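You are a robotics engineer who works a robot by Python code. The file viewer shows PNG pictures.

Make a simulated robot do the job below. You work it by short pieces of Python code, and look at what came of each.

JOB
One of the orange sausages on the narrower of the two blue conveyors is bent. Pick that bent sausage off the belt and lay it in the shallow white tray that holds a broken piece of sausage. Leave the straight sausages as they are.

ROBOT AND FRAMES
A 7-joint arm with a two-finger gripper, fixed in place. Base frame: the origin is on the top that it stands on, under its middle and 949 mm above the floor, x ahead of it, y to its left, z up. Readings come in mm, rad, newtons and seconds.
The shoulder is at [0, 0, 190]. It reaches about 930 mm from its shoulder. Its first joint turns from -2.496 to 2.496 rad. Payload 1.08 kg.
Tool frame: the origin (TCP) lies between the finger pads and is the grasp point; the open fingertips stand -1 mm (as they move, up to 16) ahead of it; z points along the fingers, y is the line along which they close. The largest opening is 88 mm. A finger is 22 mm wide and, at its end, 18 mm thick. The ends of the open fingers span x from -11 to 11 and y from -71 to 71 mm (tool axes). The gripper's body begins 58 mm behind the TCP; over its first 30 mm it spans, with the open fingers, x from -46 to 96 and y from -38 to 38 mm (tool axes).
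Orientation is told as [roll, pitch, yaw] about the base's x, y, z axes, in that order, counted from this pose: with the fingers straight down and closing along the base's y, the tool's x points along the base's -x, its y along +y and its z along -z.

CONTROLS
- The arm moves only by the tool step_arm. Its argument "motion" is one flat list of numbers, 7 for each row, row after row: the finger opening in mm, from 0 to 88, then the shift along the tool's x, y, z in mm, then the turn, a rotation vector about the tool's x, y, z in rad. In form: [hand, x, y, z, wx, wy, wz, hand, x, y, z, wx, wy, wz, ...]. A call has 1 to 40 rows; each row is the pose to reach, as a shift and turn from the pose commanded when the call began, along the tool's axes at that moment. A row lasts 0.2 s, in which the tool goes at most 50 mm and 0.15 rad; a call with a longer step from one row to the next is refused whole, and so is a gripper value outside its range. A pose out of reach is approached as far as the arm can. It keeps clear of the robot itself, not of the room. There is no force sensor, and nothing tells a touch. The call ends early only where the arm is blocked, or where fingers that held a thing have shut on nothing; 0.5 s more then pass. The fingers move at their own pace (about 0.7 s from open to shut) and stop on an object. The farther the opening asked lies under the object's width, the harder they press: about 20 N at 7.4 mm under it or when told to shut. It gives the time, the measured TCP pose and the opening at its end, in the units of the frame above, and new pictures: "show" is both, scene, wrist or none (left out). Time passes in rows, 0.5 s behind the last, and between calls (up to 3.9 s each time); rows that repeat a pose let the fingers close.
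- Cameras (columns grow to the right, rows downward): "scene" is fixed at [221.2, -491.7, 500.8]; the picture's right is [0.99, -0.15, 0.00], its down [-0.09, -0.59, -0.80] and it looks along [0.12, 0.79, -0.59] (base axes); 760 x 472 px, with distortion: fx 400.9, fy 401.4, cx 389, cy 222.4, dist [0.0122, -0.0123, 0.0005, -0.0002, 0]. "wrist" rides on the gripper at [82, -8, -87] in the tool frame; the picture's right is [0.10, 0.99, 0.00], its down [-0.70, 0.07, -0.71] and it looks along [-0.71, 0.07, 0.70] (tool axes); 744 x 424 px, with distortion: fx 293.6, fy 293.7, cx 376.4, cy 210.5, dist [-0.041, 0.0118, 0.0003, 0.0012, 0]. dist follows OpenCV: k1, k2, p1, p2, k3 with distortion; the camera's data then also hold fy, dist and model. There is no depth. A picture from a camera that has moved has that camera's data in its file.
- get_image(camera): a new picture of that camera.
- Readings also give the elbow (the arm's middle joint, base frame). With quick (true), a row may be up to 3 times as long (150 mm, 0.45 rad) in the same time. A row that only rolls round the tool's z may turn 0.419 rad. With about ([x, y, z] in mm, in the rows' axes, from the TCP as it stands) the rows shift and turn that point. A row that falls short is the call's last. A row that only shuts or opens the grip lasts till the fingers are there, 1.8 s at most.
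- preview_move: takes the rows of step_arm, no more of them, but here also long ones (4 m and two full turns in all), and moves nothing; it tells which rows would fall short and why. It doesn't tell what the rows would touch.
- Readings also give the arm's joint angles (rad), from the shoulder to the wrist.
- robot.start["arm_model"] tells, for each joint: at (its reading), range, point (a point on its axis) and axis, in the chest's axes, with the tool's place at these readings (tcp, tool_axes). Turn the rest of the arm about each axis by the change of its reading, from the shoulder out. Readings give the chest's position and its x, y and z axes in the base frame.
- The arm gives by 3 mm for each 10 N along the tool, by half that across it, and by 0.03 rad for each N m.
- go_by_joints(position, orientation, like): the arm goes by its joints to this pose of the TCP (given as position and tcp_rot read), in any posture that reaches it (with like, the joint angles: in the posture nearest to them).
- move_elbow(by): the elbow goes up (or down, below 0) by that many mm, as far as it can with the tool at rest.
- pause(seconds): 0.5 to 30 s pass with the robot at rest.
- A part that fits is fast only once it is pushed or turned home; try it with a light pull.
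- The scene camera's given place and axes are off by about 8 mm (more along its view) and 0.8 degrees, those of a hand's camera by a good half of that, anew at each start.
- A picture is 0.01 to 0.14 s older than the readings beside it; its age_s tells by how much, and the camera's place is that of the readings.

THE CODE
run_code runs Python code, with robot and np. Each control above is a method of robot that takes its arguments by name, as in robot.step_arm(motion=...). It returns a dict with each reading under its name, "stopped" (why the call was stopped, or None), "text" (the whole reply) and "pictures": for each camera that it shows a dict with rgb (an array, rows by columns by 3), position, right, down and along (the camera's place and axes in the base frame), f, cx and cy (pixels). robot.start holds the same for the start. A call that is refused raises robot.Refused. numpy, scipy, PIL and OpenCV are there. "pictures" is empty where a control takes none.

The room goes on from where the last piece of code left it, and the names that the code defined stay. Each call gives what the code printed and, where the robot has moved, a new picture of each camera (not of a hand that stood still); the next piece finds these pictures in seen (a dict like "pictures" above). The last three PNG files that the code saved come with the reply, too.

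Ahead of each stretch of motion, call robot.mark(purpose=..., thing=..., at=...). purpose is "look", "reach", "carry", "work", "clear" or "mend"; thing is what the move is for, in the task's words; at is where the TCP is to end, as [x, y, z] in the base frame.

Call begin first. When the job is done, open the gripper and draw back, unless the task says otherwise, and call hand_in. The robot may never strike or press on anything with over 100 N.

Request:
begin()

```text
The code runs in /workdir/runs/start0.
time: 0.0
position: [442.7, 215.1, 268.9]
tcp_rot: [0.0, -0.001, 0.0]
grip_width: 88.3
joint angles: [-0.459, 0.255, 0.007, 0.25, -0.01, 0.459, 0.45]
elbow: [285.3, 135.0, 547.7]
chest position: [-1.8, 0.3, 276.0]
chest axes: [[1.0, 0.0, 0.0], [0.0, 1.0, 0.0], [0.0, 0.0, 1.0]]
at 0 s; pictures: scene, wrist
```

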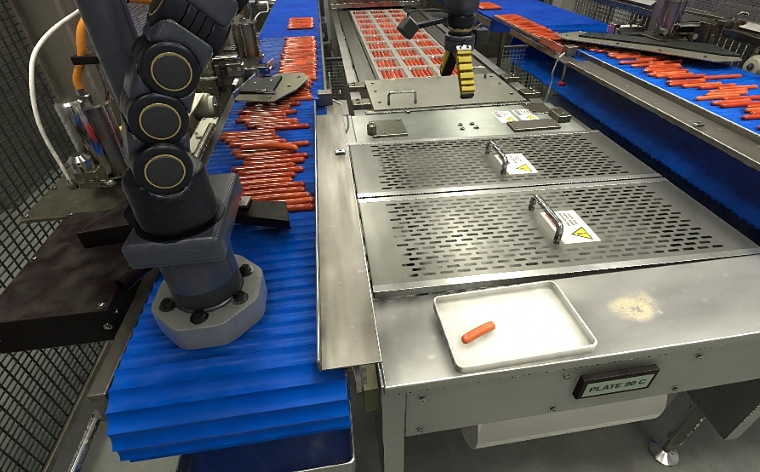

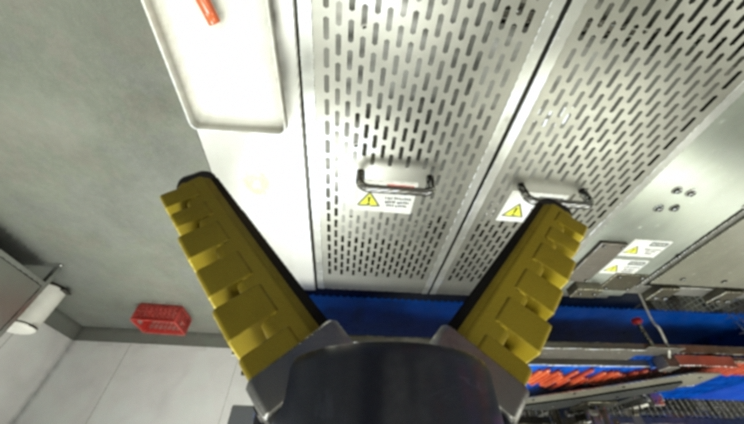

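```python
from PIL import Image
import cv2
s=robot.start
print({k:v for k,v in s.items() if k not in('pictures',)})
p=robot.get_image(camera='scene')
print(p.keys())
sc=p['pictures']['scene']
print({k:v for k,v in sc.items() if k!='rgb'})
print({k:v for k,v in s['pictures']['wrist'].items() if k!='rgb'})
im=Image.fromarray(sc['rgb'])
im.crop((200,80,340,230)).resize((1120,1200),Image.BICUBIC).save('a.png')
im.crop((230,0,350,110)).resize((1080,990),Image.BICUBIC).save('b.png')
im.resize((1520,944),Image.BICUBIC).save('c.png')
```

```text
{'stopped': None, 'text': 'time: 0.0\nposition: [442.7, 215.1, 268.9]\ntcp_rot: [0.0, -0.001, 0.0]\ngrip_width: 88.3\njoint angles: [-0.459, 0.255, 0.007, 0.25, -0.01, 0.459, 0.45]\nelbow: [285.3, 135.0, 547.7]\nchest position: [-1.8, 0.3, 276.0]\nchest axes: [[1.0, 0.0, 0.0], [0.0, 1.0, 0.0], [0.0, 0.0, 1.0]]', 'time': 0.0, 'position': [442.7, 215.1, 268.9], 'tcp_rot': [0.0, -0.001, 0.0], 'grip_width': 88.3, 'joint angles': [-0.459, 0.255, 0.007, 0.25, -0.01, 0.459, 0.45], 'elbow': [285.3, 135.0, 547.7], 'chest position': [-1.8, 0.3, 276.0], 'chest axes': [[1.0, 0.0, 0.0], [0.0, 1.0, 0.0], [0.0, 0.0, 1.0]], 'arm_model': {'at': [-0.45885, 0.25534, 0.00716, 0.24993, -0.01065, 0.45867, 0.45082], 'range': [[-2.46091, 2.46091], [-0.41888, 0.64577], [-0.62832, 0.62832], [-0.29671, 0.64577], [-2.86234, 2.86234], [-0.68068, 0.68068], [-3.00197, 3.00197]], 'point': [[0.0, 0.0, -85.0], [37.3, 18.4, 103.2], [107.1, 52.5, 184.0], [284.0, 136.7, 273.9], [333.5, 160.6, 263.0], [443.3, 213.8, 168.2], [443.3, 213.8, 108.2]], 'axis': [[0.0, 0.0, -1.0], [-1.3288, 2.6897, 0.0], [1.2925, 0.6386, -1.3862], [-1.7357, 3.6036, 0.0416], [0.883, 0.4275, -0.1938], [-1.3074, 2.7001, 0.0], [0.0, 0.0, -1.0]], 'slides': [False, False, False, False, False, False, False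], 'tcp': [443.3, 213.8, -6.7], 'tool_axes': [[-1.0, 0.0, 0.0], [0.0, 1.0, 0.0], [0.0, 0.0, -1.0]]}}
dict_keys(['stopped', 'text', 'taken', 'pictures'])
{'position': array([ 221.2, -491.7,  500.8]), 'right': array([ 0.9884, -0.1518,  0.    ]), 'down': array([-0.0903, -0.588 , -0.8038]), 'along': array([ 0.122 ,  0.7945, -0.5949]), 'f': 400.9, 'cx': 389.0, 'cy': 222.4, 'fy': 401.4, 'dist': array([ 0.0122, -0.0123,  0.0005, -0.0002,  0.    ]), 'model': 'radial', 'age_s': 0.105}
{'position': array([361.1, 205.3, 355.6]), 'right': array([-0.1013,  0.9949,  0.0017]), 'down': array([0.7016, 0.0702, 0.7091]), 'along': array([ 0.7054,  0.073 , -0.7051]), 'f': 293.6, 'cx': 376.4, 'cy': 210.5, 'fy': 293.7, 'dist': array([-0.041 ,  0.0118,  0.0003,  0.0012,  0.    ]), 'model': 'radial', 'age_s': 0.122}
at 0 s; pictures: a.png, b.png, c.png
```

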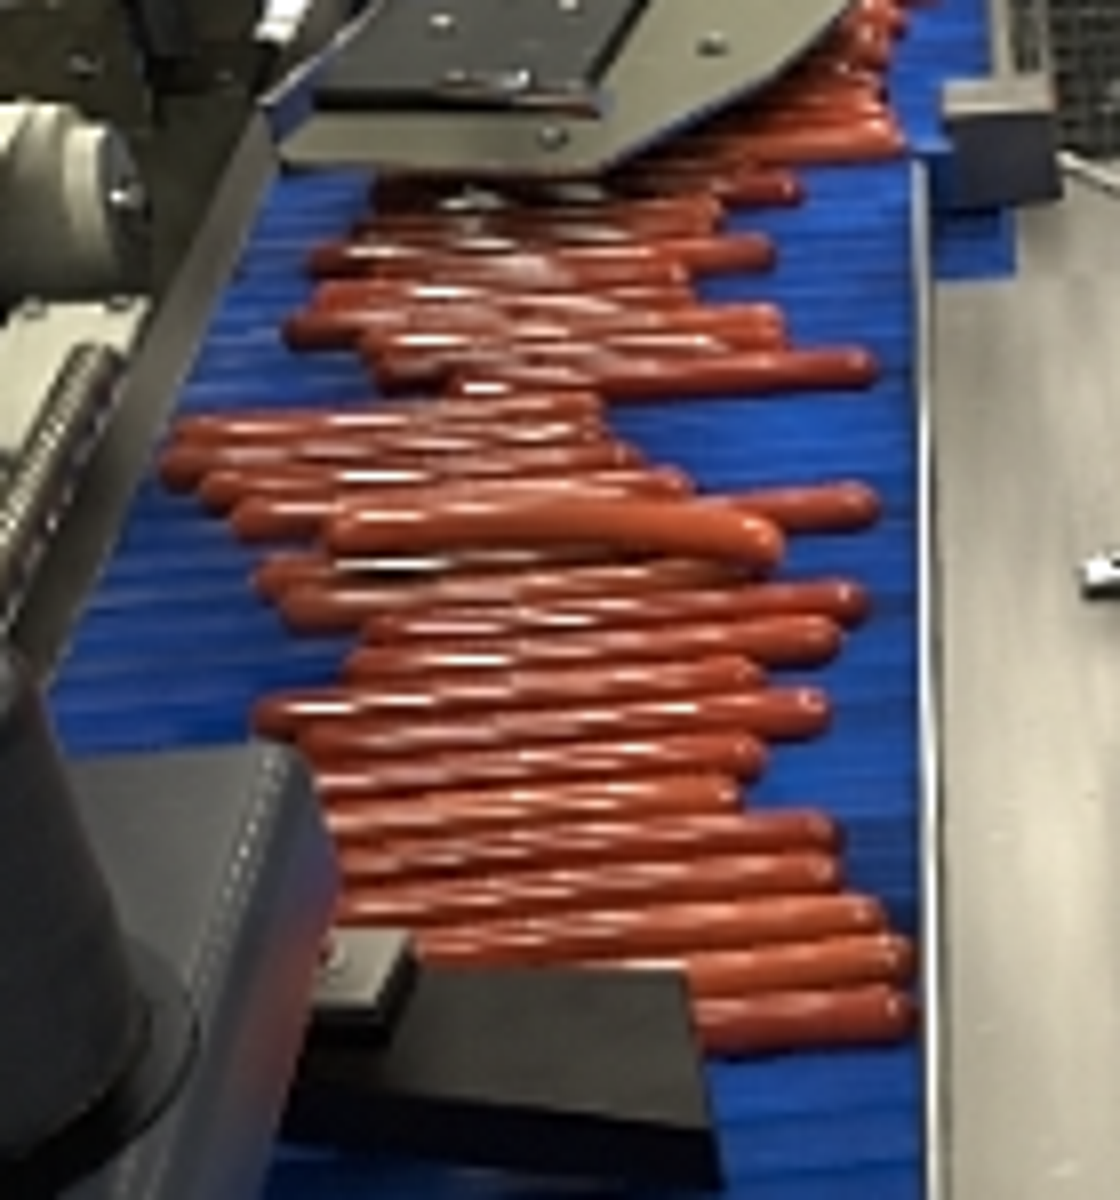

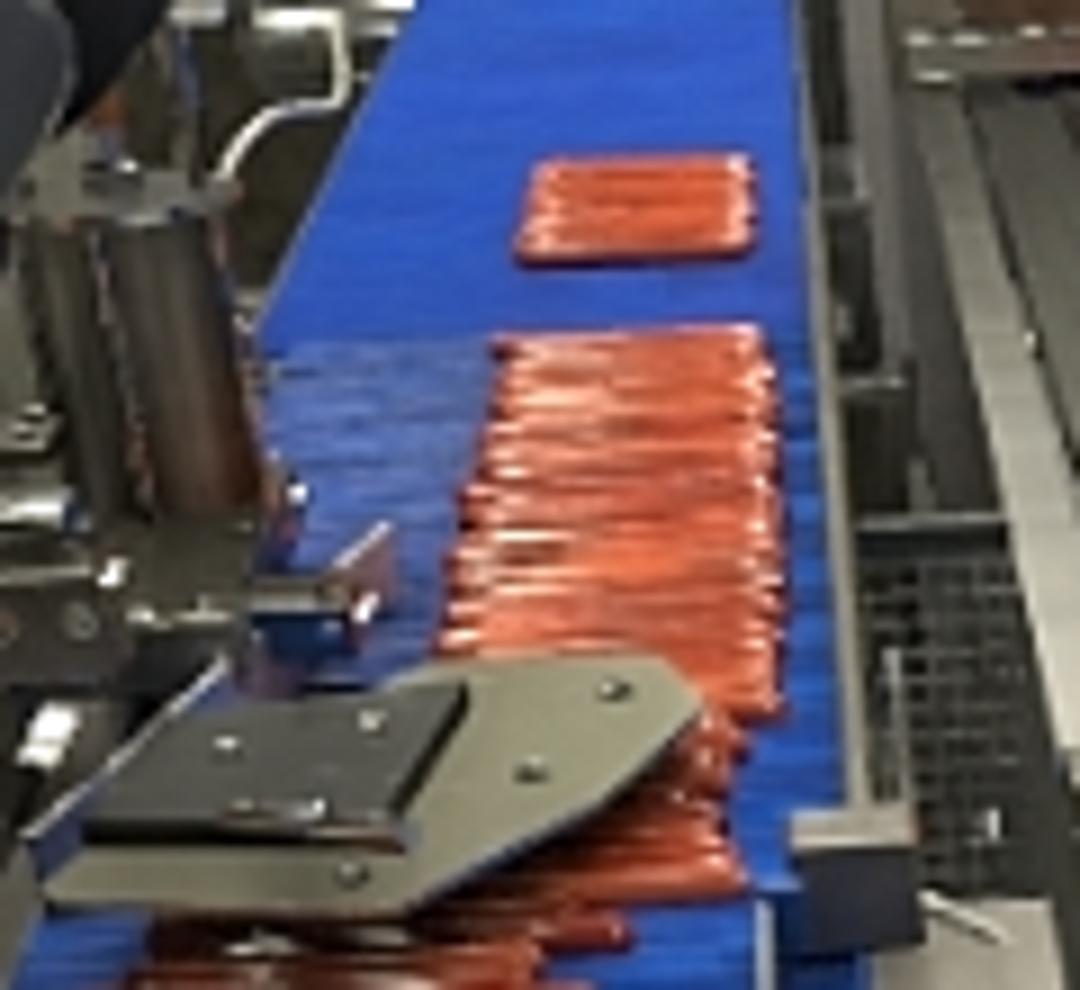

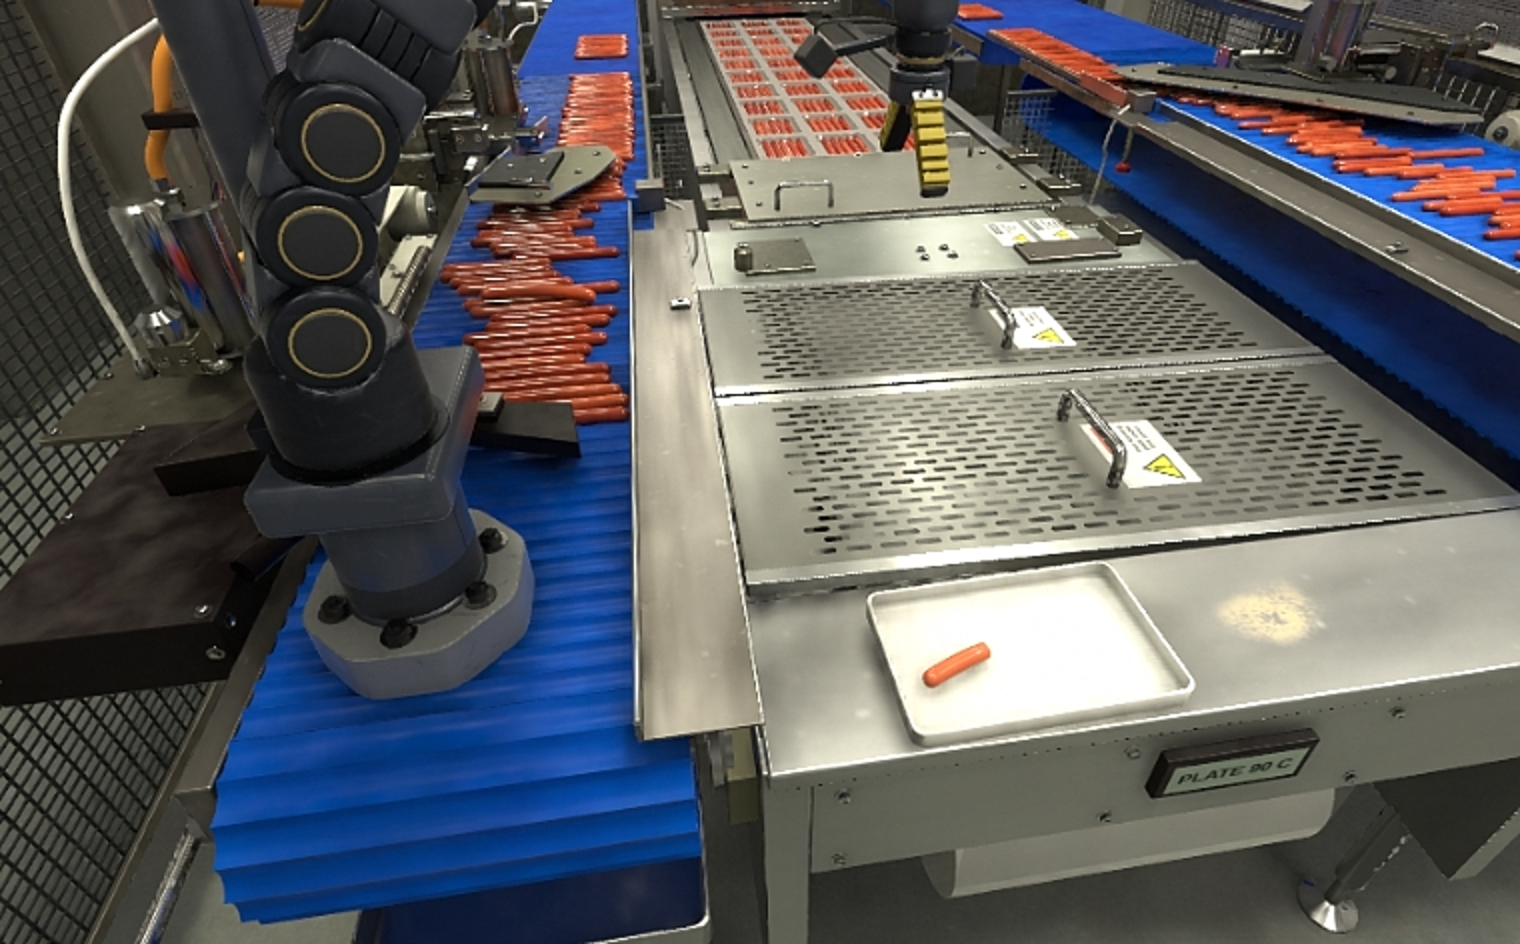

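```python
from scipy.spatial.transform import Rotation as Rot
def ray(c,u,v):
    K=np.array([[c['f'],0,c['cx']],[0,c['fy'],c['cy']],[0,0,1]])
    x,y=cv2.undistortPoints(np.array([[[u,v]]],float),K,np.array(c['dist']))[0,0]
    d=x*np.array(c['right'])+y*np.array(c['down'])+np.array(c['along'])
    return np.array(c['position'],float),d/np.linalg.norm(d)
def atz(c,u,v,z):
    o,d=ray(c,u,v); return o+d*(z-o[2])/d[2]
def proj(c,P):
    K=np.array([[c['f'],0,c['cx']],[0,c['fy'],c['cy']],[0,0,1]])
    R=np.array([c['right'],c['down'],c['along']])
    Q=(np.atleast_2d(P)-c['position'])@R.T
    return cv2.projectPoints(Q.astype(float),np.zeros(3),np.zeros(3),K,np.array(c['dist']))[0][:,0]
def tri(*obs):
    A=np.zeros((3,3));b=np.zeros(3);rs=[]
    for c,u,v in obs:
        o,d=ray(c,u,v);M=np.eye(3)-np.outer(d,d);A+=M;b+=M@o;rs.append((o,M))
    P=np.linalg.solve(A,b)
    return P,[np.linalg.norm(M@(P-o)) for o,M in rs]
np.set_printoptions(precision=1,suppress=True)
sc0=sc; w0=s['pictures']['wrist']
for z in (0,10,20,30,40):
    print(z,[atz(sc,u,v,z) for u,v in [(243,147),(268,144),(295,148)]])
Image.fromarray(w0['rgb']).crop((100,0,340,160)).resize((1200,800),Image.BICUBIC).save('a.png')
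im.crop((420,265,620,385)).resize((1200,720),Image.BICUBIC).save('b.png')
print(proj(sc,[[0,0,0],[442.7,215.1,268.9],[442.7,215.1-53,268.9],[442.7,215.1+53,268.9]]))
```

```text
0 [array([-27.3, 590.9,   0. ]), array([ 40.2, 600.1,   0. ]), array([117. , 562.6,   0. ])]
10 [array([-22.4, 569.3,  10. ]), array([ 43.9, 578.3,  10. ]), array([119.1, 541.6,  10. ])]
20 [array([-17.4, 547.7,  20. ]), array([ 47.5, 556.5,  20. ]), array([121.2, 520.5,  20. ])]
30 [array([-12.4, 526. ,  30. ]), array([ 51.1, 534.7,  30. ]), array([123.2, 499.5,  30. ])]
40 [array([ -7.5, 504.4,  40. ]), array([ 54.7, 512.9,  40. ]), array([125.3, 478.4,  40. ])]
[[210.8 303.6]
 [450.7  84.6]
 [459.2  94.4]
 [443.1  75.9]]
at 0 s; pictures: a.png, b.png
```

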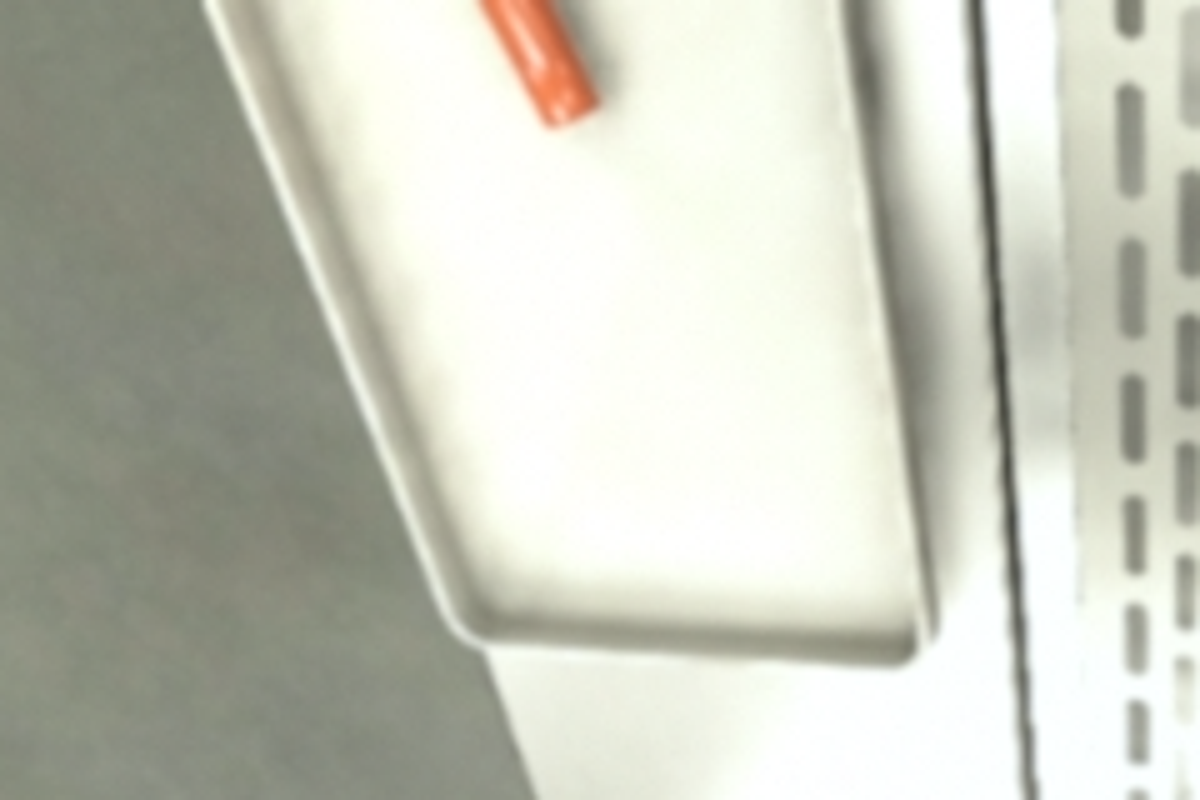

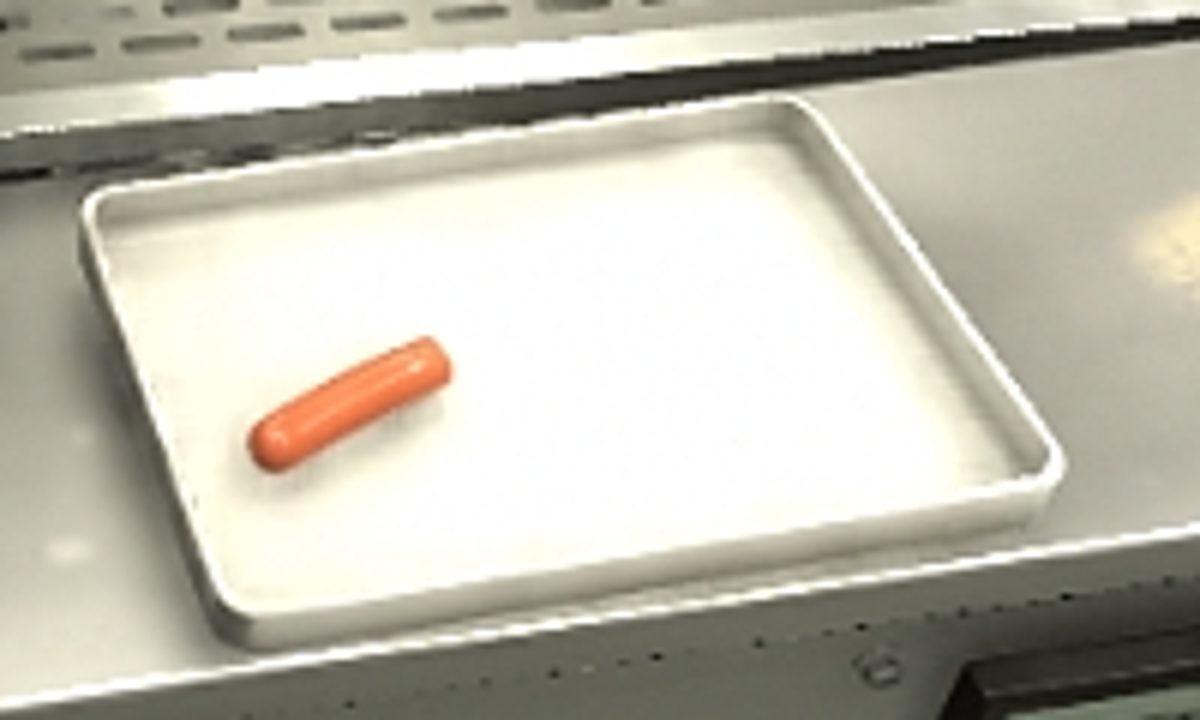

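```python
def S(u,v): return (sc0,420+(u+.5)/6-.5,265+(v+.5)/6-.5)
def W(u,v): return (w0,100+(u+.5)/5-.5,(v+.5)/5-.5)
print('piece end',tri(S(440,355),W(577,115)))
print('corner +x+y',tri(S(800,98),W(920,660)))
print('corner +x-y',tri(S(1058,475),W(465,638)))
print('stain',tri((sc0,635,308),(w0,257,184)))
print('warn1',tri((sc0,580.5,233.5),(w0,368.5,200.5)))
print('warn2',tri((sc0,523.5,168),(w0,514,212)))
for z in (-20,-10,0,10,20):
    print(z,[atz(*S(u,v),z) for u,v in [(88,195),(800,98),(1058,475),(235,618),(268,445),(440,355)]])
im.crop((390,0,510,110)).resize((1080,990),Image.BICUBIC).save('b.png')
im.crop((150,40,370,240)).resize((1320,1200),Image.BICUBIC).save('a.png')
```

```text
piece end (array([ 492. ,  -16.2, -124.7]), [np.float64(7.131842122682493), np.float64(7.131842122682454)])
corner +x+y (array([ 656.4,   65.7, -115.4]), [np.float64(6.772236802988303), np.float64(6.772236802988155)])
corner +x-y (array([ 658.8,  -97. , -114. ]), [np.float64(4.631167256487748), np.float64(4.6311672564878545)])
stain (array([ 803.5,  -14.2, -136.2]), [np.float64(4.717078732727286), np.float64(4.71707873272718)])
warn1 (array([ 827. ,  235. , -136.4]), [np.float64(3.1253342281480188), np.float64(3.1253342281480254)])
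warn2 (array([ 831. ,  589.8, -139.2]), [np.float64(2.235512798433722), np.float64(2.2355127984339864)])
-20 [array([372.8, -24.3, -20. ]), array([596. , -18.3, -20. ]), array([ 596.7, -156.2,  -20. ]), array([ 374.8, -164.6,  -20. ]), array([ 398.1, -116.7,  -20. ]), array([453.1, -95.3, -20. ])]
-10 [array([369.9, -33.2, -10. ]), array([588.8, -27.4, -10. ]), array([ 589.5, -162.7,  -10. ]), array([ 371.9, -170.8,  -10. ]), array([ 394.7, -123.9,  -10. ]), array([ 448.6, -102.9,  -10. ])]
0 [array([367. , -42.2,   0. ]), array([581.6, -36.5,   0. ]), array([ 582.3, -169.1,    0. ]), array([ 368.9, -177.1,    0. ]), array([ 391.3, -131.1,    0. ]), array([ 444.2, -110.5,    0. ])]
10 [array([364.1, -51.2,  10. ]), array([574.4, -45.6,  10. ]), array([ 575.1, -175.5,   10. ]), array([ 366. , -183.4,   10. ]), array([ 387.9, -138.3,   10. ]), array([ 439.7, -118.1,   10. ])]
20 [array([361.2, -60.2,  20. ]), array([567.2, -54.6,  20. ]), array([ 567.9, -182. ,   20. ]), array([ 363. , -189.7,   20. ]), array([ 384.6, -145.5,   20. ]), array([ 435.3, -125.7,   20. ])]
at 0 s; pictures: b.png, a.png
```

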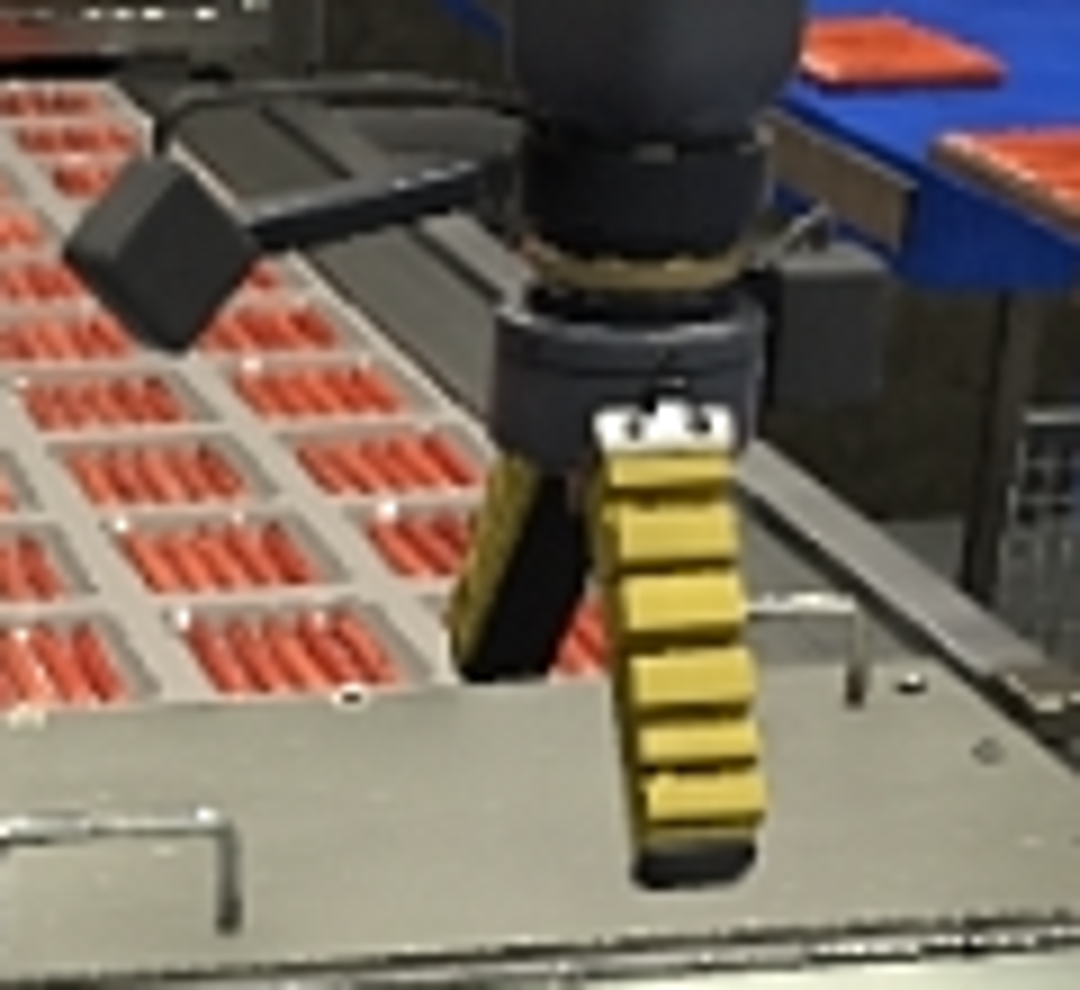

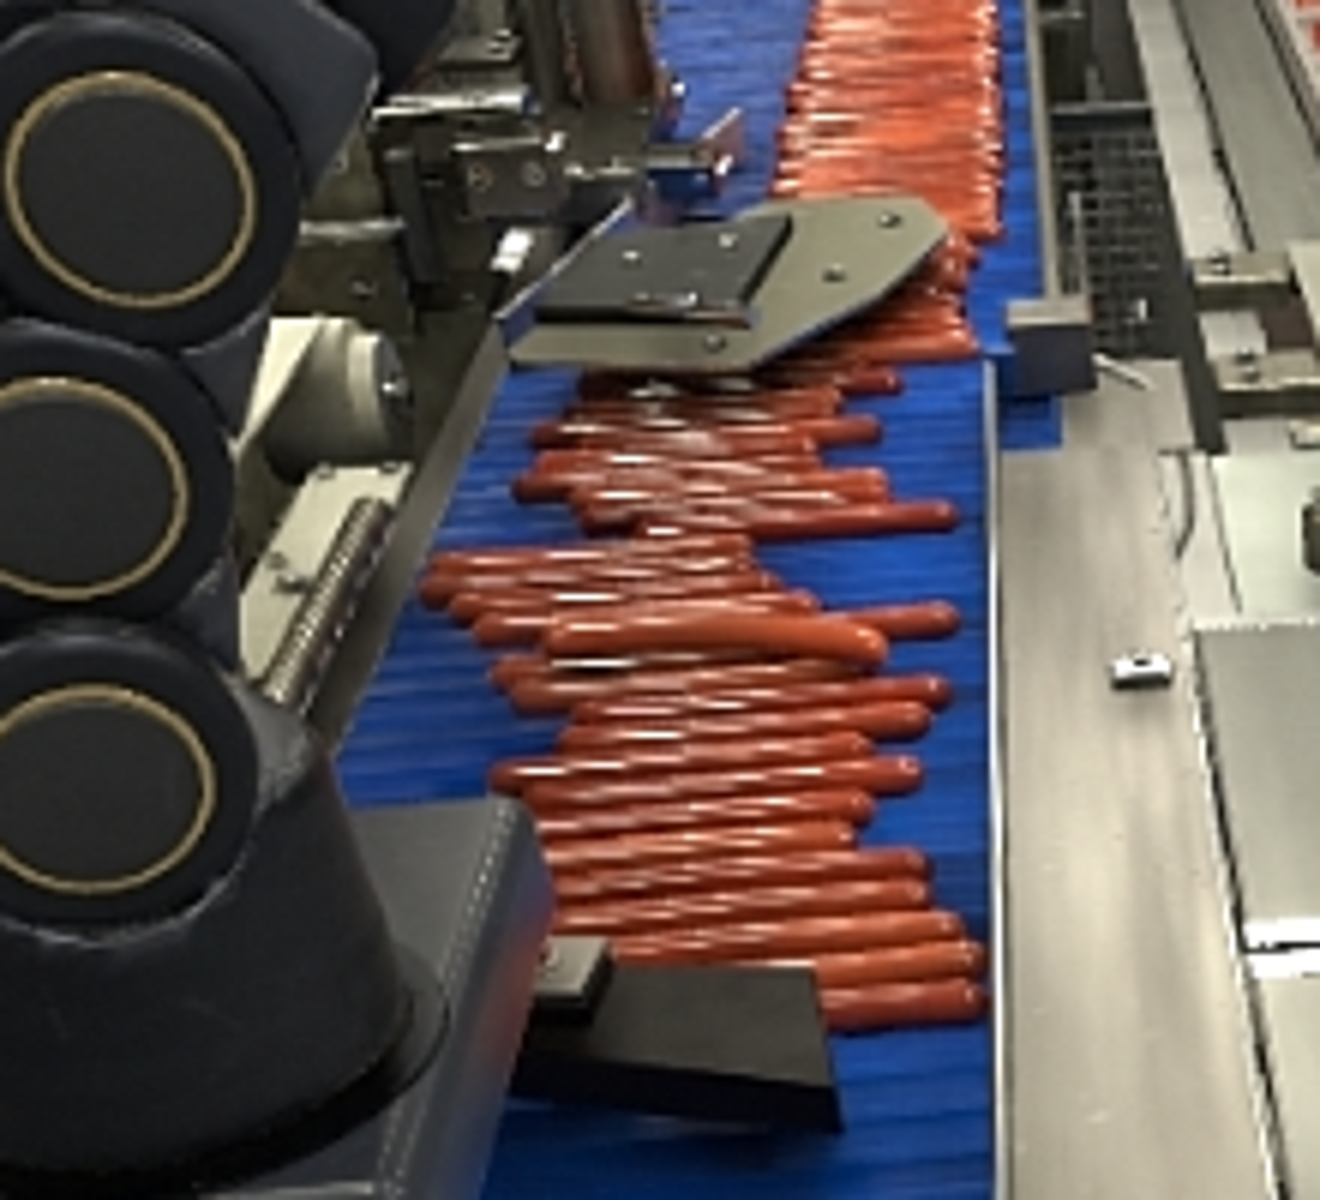

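```python
R0=np.diag([-1.,1,-1])
def Rof(rpy): return Rot.from_euler('xyz',rpy).as_matrix()@R0
cmdP=np.array(s['position']); cmdR=Rof([0,0,0]); cmdG=88.
def prof(n):
    t=np.arange(1,n+1)/n
    return (1-np.cos(np.pi*t))/2
def rows_from(poses):
    out=[]
    for g,P,R in poses:
        out+= [float(g),*(cmdR.T@(P-cmdP)),*Rot.from_matrix(cmdR.T@R).as_rotvec()]
    return [float(x) for x in out]
def line(P,R,g,n):
    P=np.array(P,float); rv=Rot.from_matrix(cmdR.T@R).as_rotvec()
    return [(cmdG+(g-cmdG)*a,cmdP+(P-cmdP)*a,cmdR@Rot.from_rotvec(rv*a).as_matrix()) for a in prof(n)]
def run(poses,show='both'):
    global cmdP,cmdR,cmdG
    r=robot.step_arm(motion=rows_from(poses),show=show)
    cmdG,cmdP,cmdR=poses[-1]
    print(r['text'],'\nstopped:',r['stopped'],'cmd',cmdP)
    return r
ps=line([52,535,135],Rof([0,0,np.radians(-10)]),46,20)
print(robot.preview_move(motion=rows_from(ps+[(46,np.array([52,540,30.]),ps[-1][2]),(46,np.array([52,540,130.]),ps[-1][2]),(46,np.array([555,20,100.]),Rof([0,0,0])),(46,np.array([555,20,-120.]),Rof([0,0,0]))]))['text'])
```

```text
every row is in reach
at 0 s; pictures: scene, wrist
```

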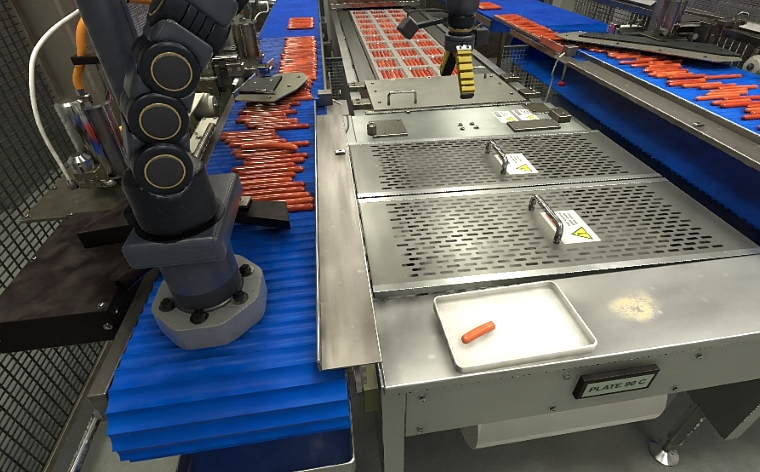

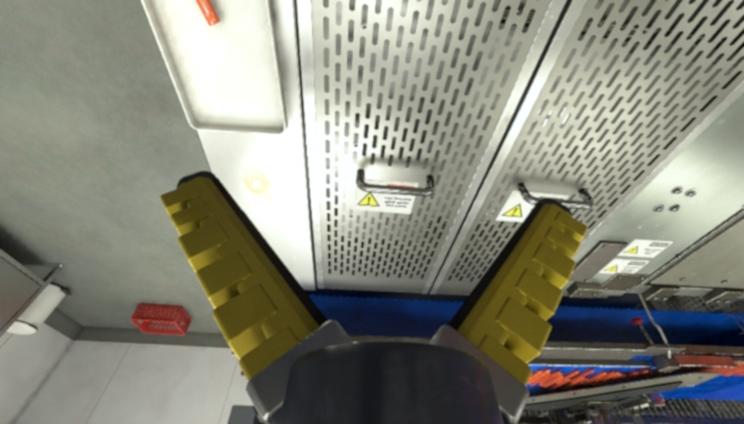

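```python
robot.mark(purpose='reach',thing='bent sausage',at=[48,535,125])
ps=line([48,535,125],Rof([0,0,np.radians(-10)]),44,19)
r1=run(ps)
w1=r1['pictures']['wrist']; sc1=r1['pictures']['scene']
Image.fromarray(w1['rgb']).resize((1488,848),Image.BICUBIC).save('a.png')
Image.fromarray(sc1['rgb']).crop((200,50,340,200)).resize((1120,1200),Image.BICUBIC).save('b.png')
```

```text
time: 4.3
position: [48.7, 532.8, 125.5]
tcp_rot: [-0.005, 0.0, -0.173]
grip_width: 46.1
joint angles: [-0.995, 0.394, -0.351, 0.157, 0.262, 0.421, 1.749]
elbow: [49.0, 364.6, 419.7]
joints allow a turn about the tool's z of: [1.222, -4.887]
chest position: [-1.8, 0.3, 276.0]
chest axes: [[1.0, 0.0, 0.0], [0.0, 1.0, 0.0], [0.0, 0.0, 1.0]] 
stopped: None cmd [ 48. 535. 125.]
at 4 s; pictures: scene, wrist, a.png, b.png
```

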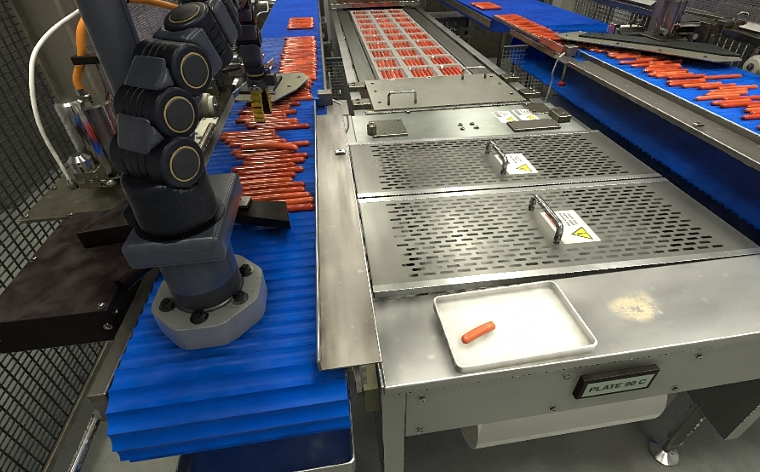

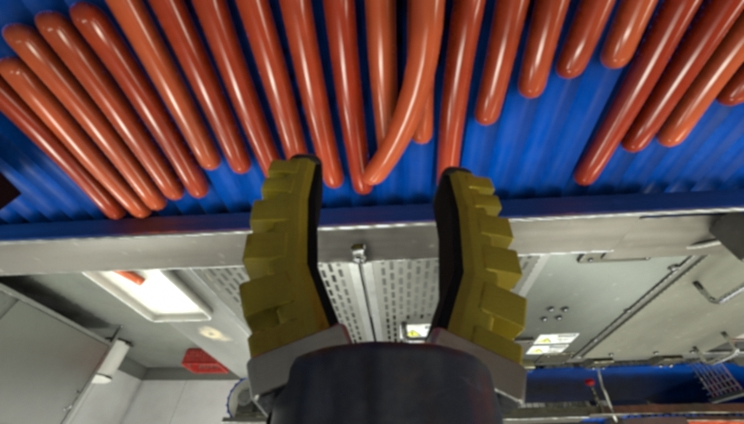

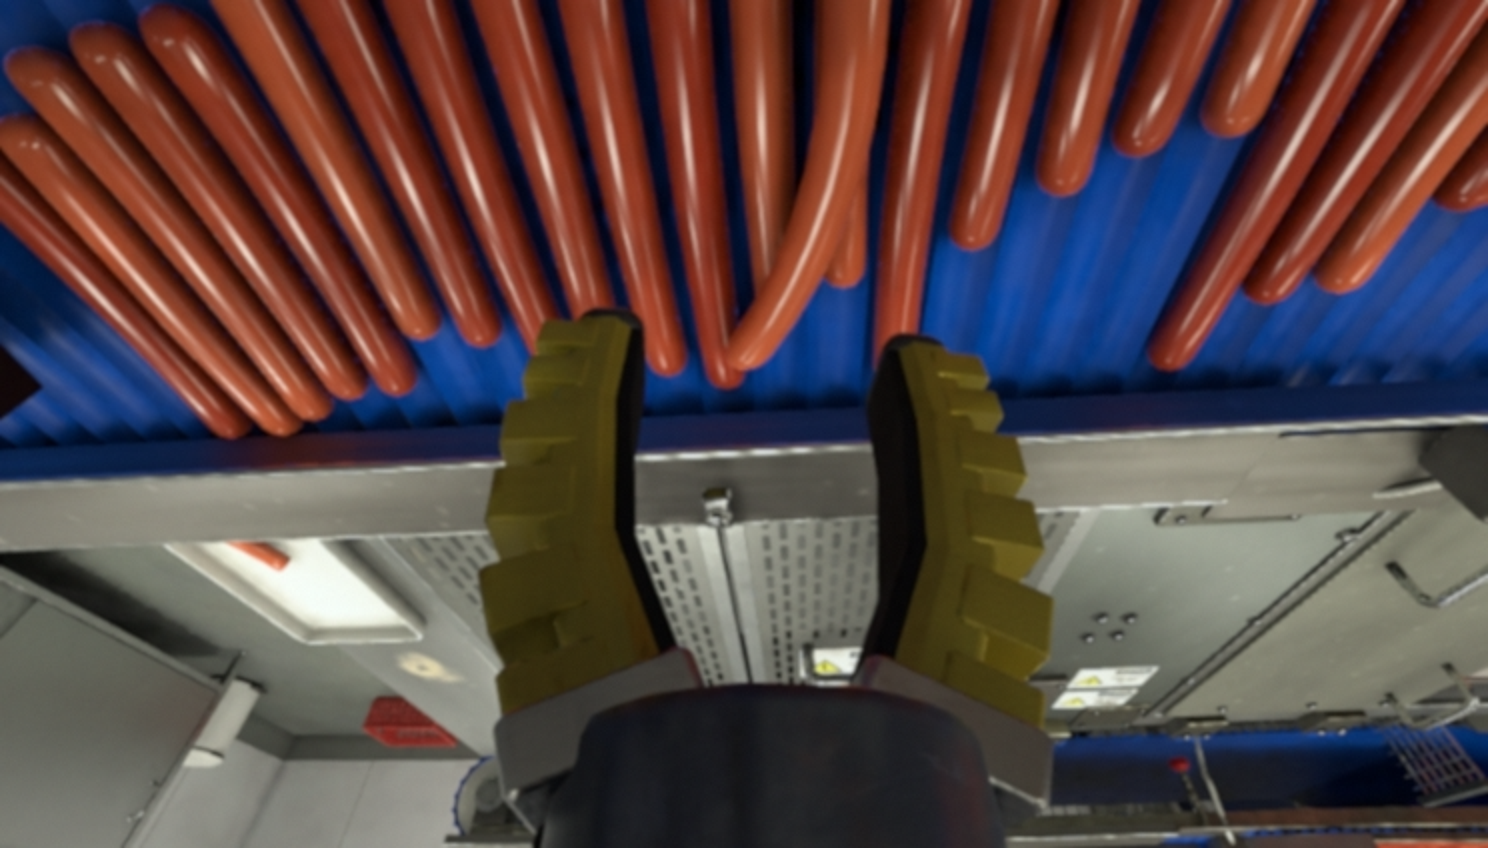

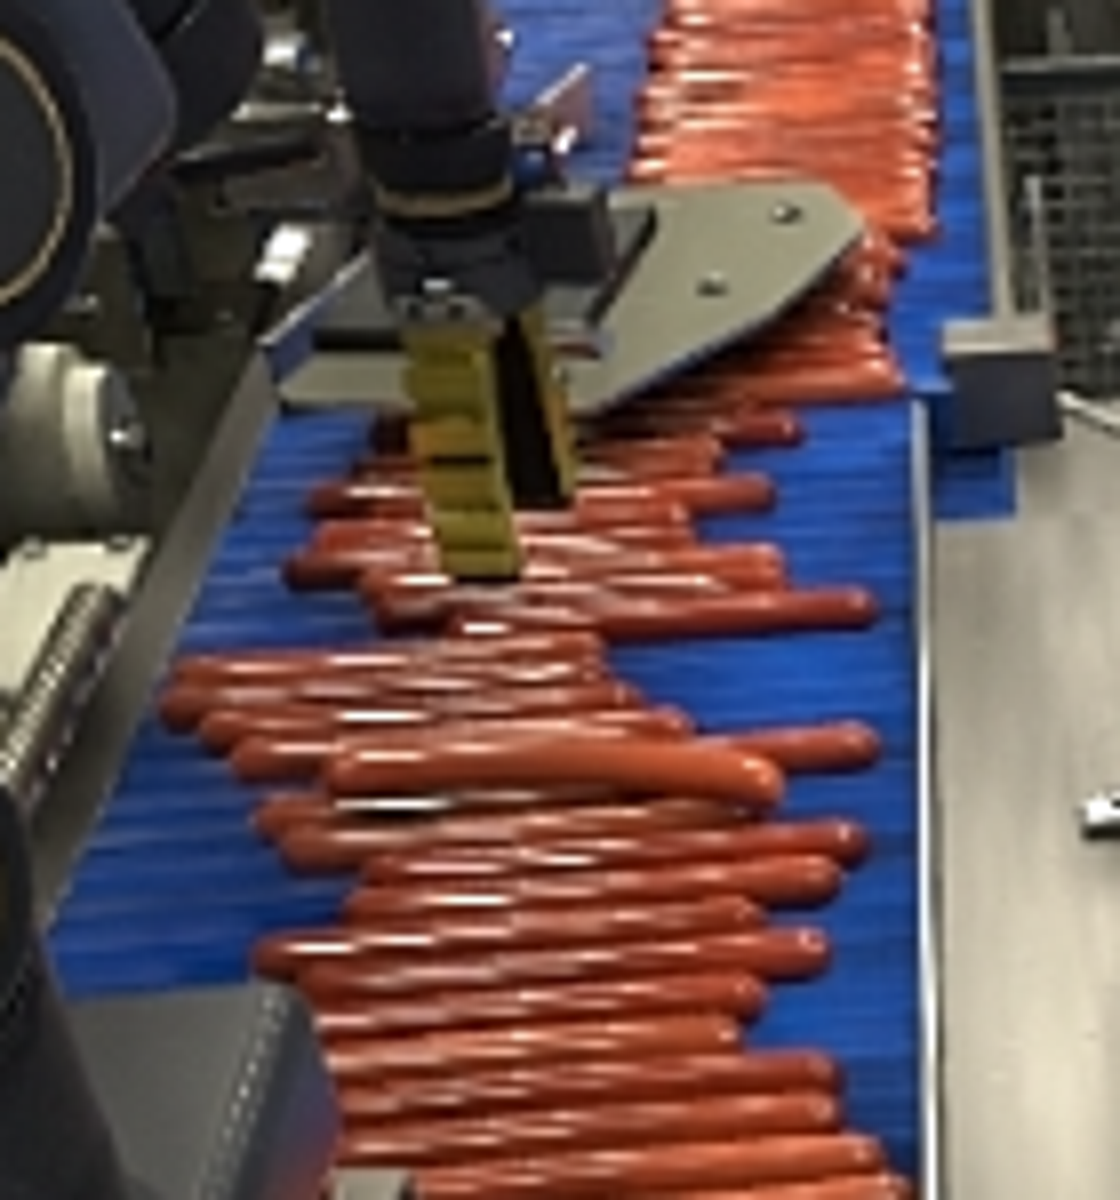

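```python
from PIL import ImageDraw
def zoom(c,box,k,name,pts=None,step=10):
    I=Image.fromarray(c['rgb']).crop(box).resize(((box[2]-box[0])*k,(box[3]-box[1])*k),Image.BICUBIC)
    d=ImageDraw.Draw(I)
    if pts is not None:
        for u,v in pts:
            x=(u-box[0]+.5)*k;y=(v-box[1]+.5)*k
            d.line([x-5,y,x+5,y],fill=(0,255,0));d.line([x,y-5,x,y+5],fill=(0,255,0))
    I.save(name)
def SA(u,v): return (sc0,200+u/8-.5,80+v/8-.5)
def W1(u,v): return (w1,u/2-.5,v/2-.5)
M=[('bent',SA(757,540),W1(748,347)),('A',SA(855,366),W1(1171,349)),('b',SA(845,602),W1(726,370)),('c',SA(818,637),W1(666,355)),
('f',SA(742,757),W1(481,326)),('g',SA(717,797),W1(419,319)),('h',SA(817,836),W1(396,376)),('i',SA(815,873),W1(348,381)),('j',SA(862,917),W1(313,402)),('k',SA(890,958),W1(283,418)),('l',SA(892,1012),W1(232,420)),
('m',SA(670,487),W1(973,226)),('n',SA(618,462),W1(1062,168)),('p',SA(582,410),W1(1228,108))]
for n,a,b in M:
    P,e=tri(a,b);print(n,P,round(e[0],1))
print('corner',tri(W(920,660),W1(420,637)),tri(W(465,638),W1(305,640)),tri(W(577,115),W1(283,563)))
zoom(w1,(70,255,250,350),7,'a.png')
zoom(w1,(330,230,600,370),5,'b.png')
zoom(sc0,(325,95,565,185),6,'c.png')
```

```text
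bent [117.1 526.6  18.8] 1.9
A [145.9 721.1  -1.9] 1.0
b [144.4 513.8   0.1] 1.8
c [134.9 487.4   0.3] 3.2
f [112.5 408.4   1.3] 3.8
g [106.1 383.    2.4] 3.8
h [137.  355.7   2.1] 3.5
i [137.  331.8   3.7] 3.5
j [150.3 305.3   3.4] 4.2
k [158.9 282.7   3.7] 3.5
l [158.9 254.4   3.9] 4.2
m [ 79.9 617.2  -1.3] 2.4
n [ 59.4 646.2  -3. ] 2.1
p [ 42.1 698.7  -4.3] 2.2
corner (array([ 643.3,   68.1, -108.6]), [np.float64(1.5093678249192735), np.float64(1.509367824919258)]) (array([ 649.9,  -94. , -110.2]), [np.float64(1.743839916256027), np.float64(1.7438399162561458)]) (array([ 482. ,  -13.7, -119.7]), [np.float64(2.3203582178842677), np.float64(2.320358217884162)])
at 4 s; pictures: a.png, b.png, c.png
```

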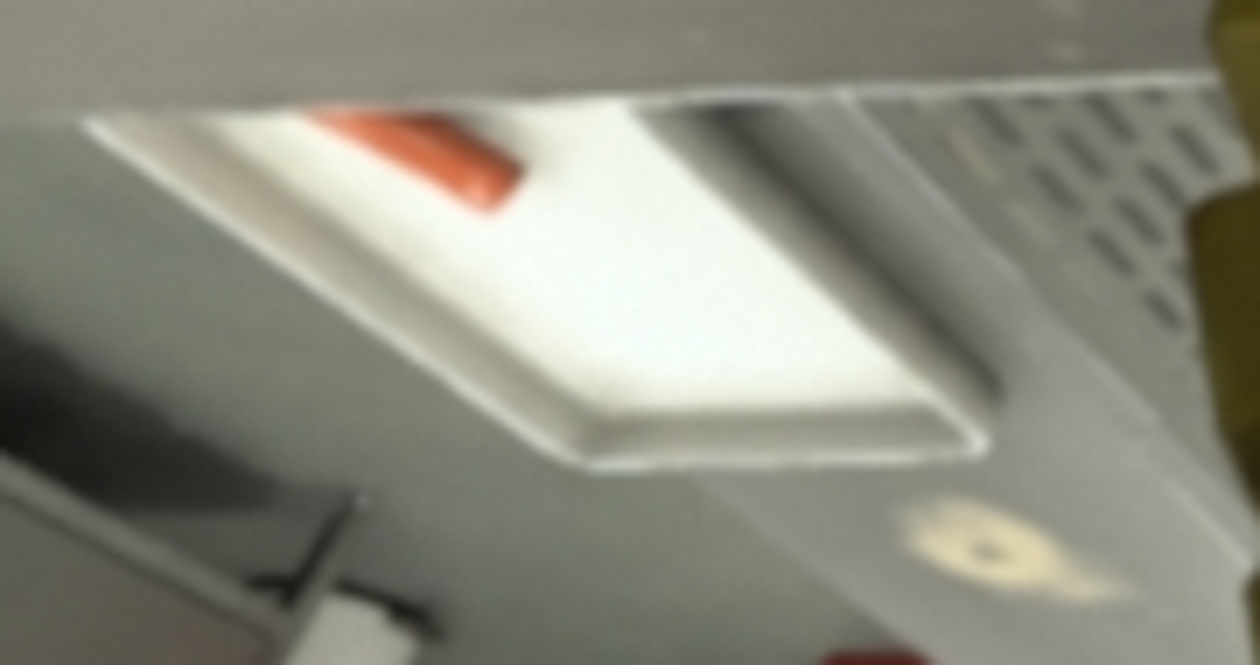

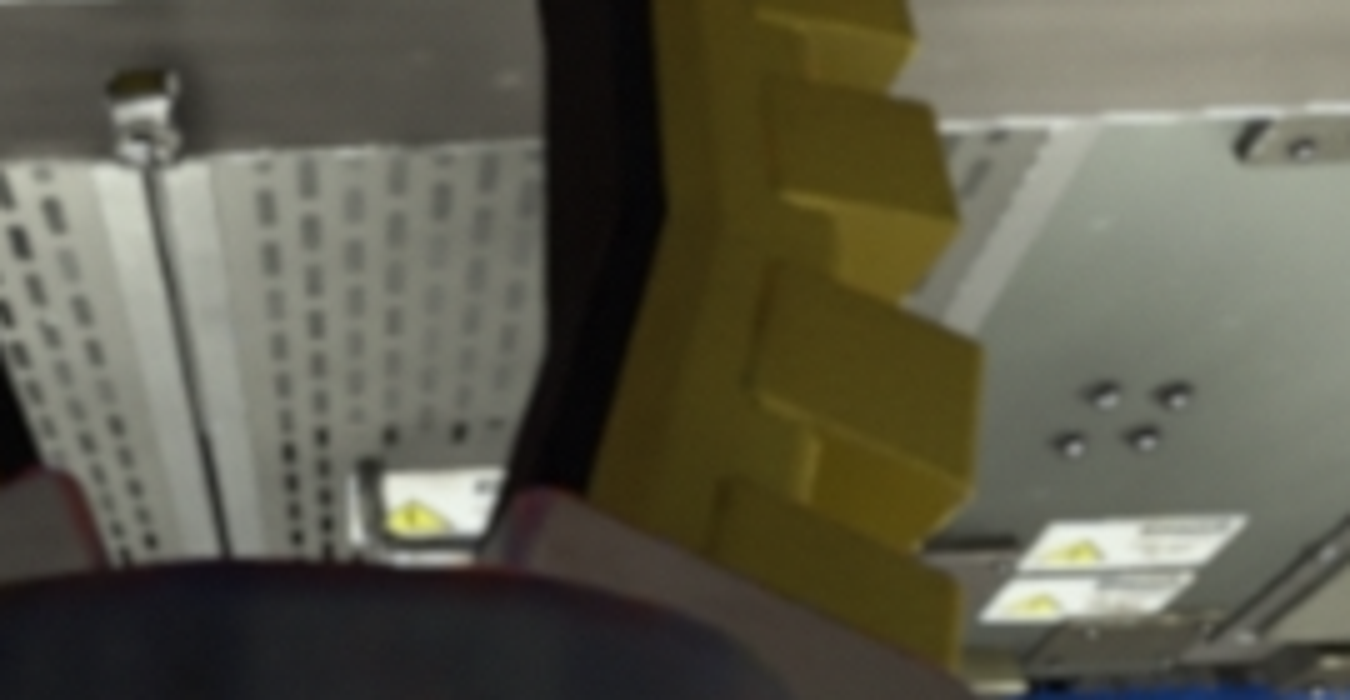

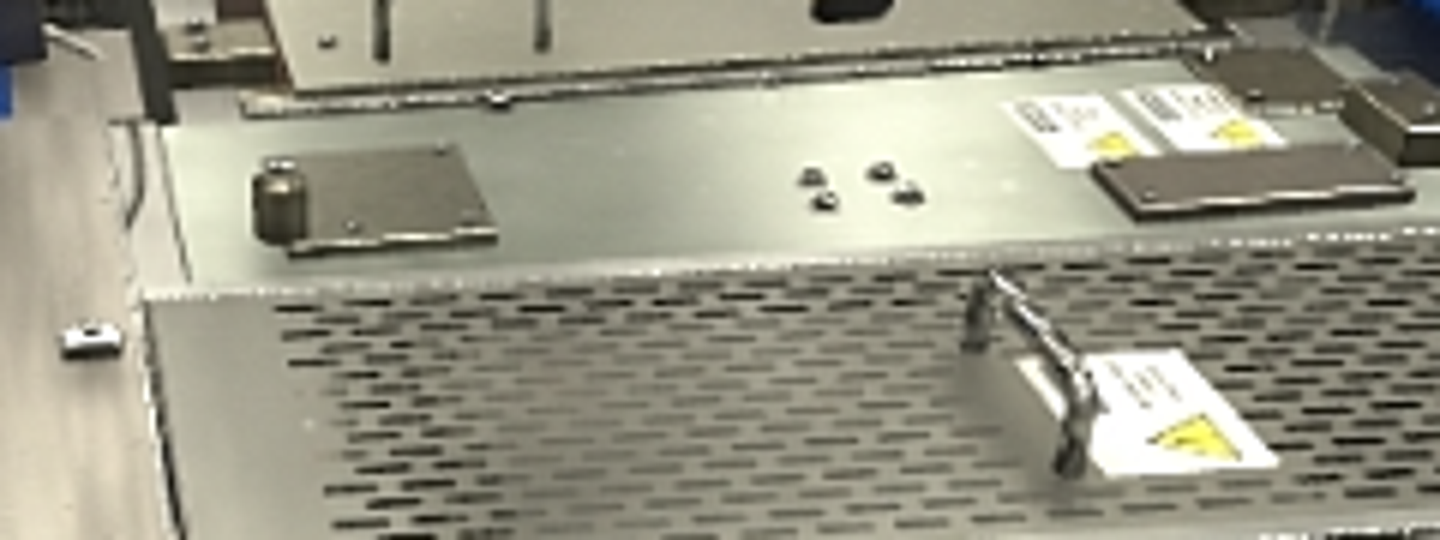

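```python
zoom(w0,(480,160,720,300),6,'a.png')
zoom(w1,(270,0,500,210),5,'b.png')
```

```text
at 4 s; pictures: a.png, b.png
```

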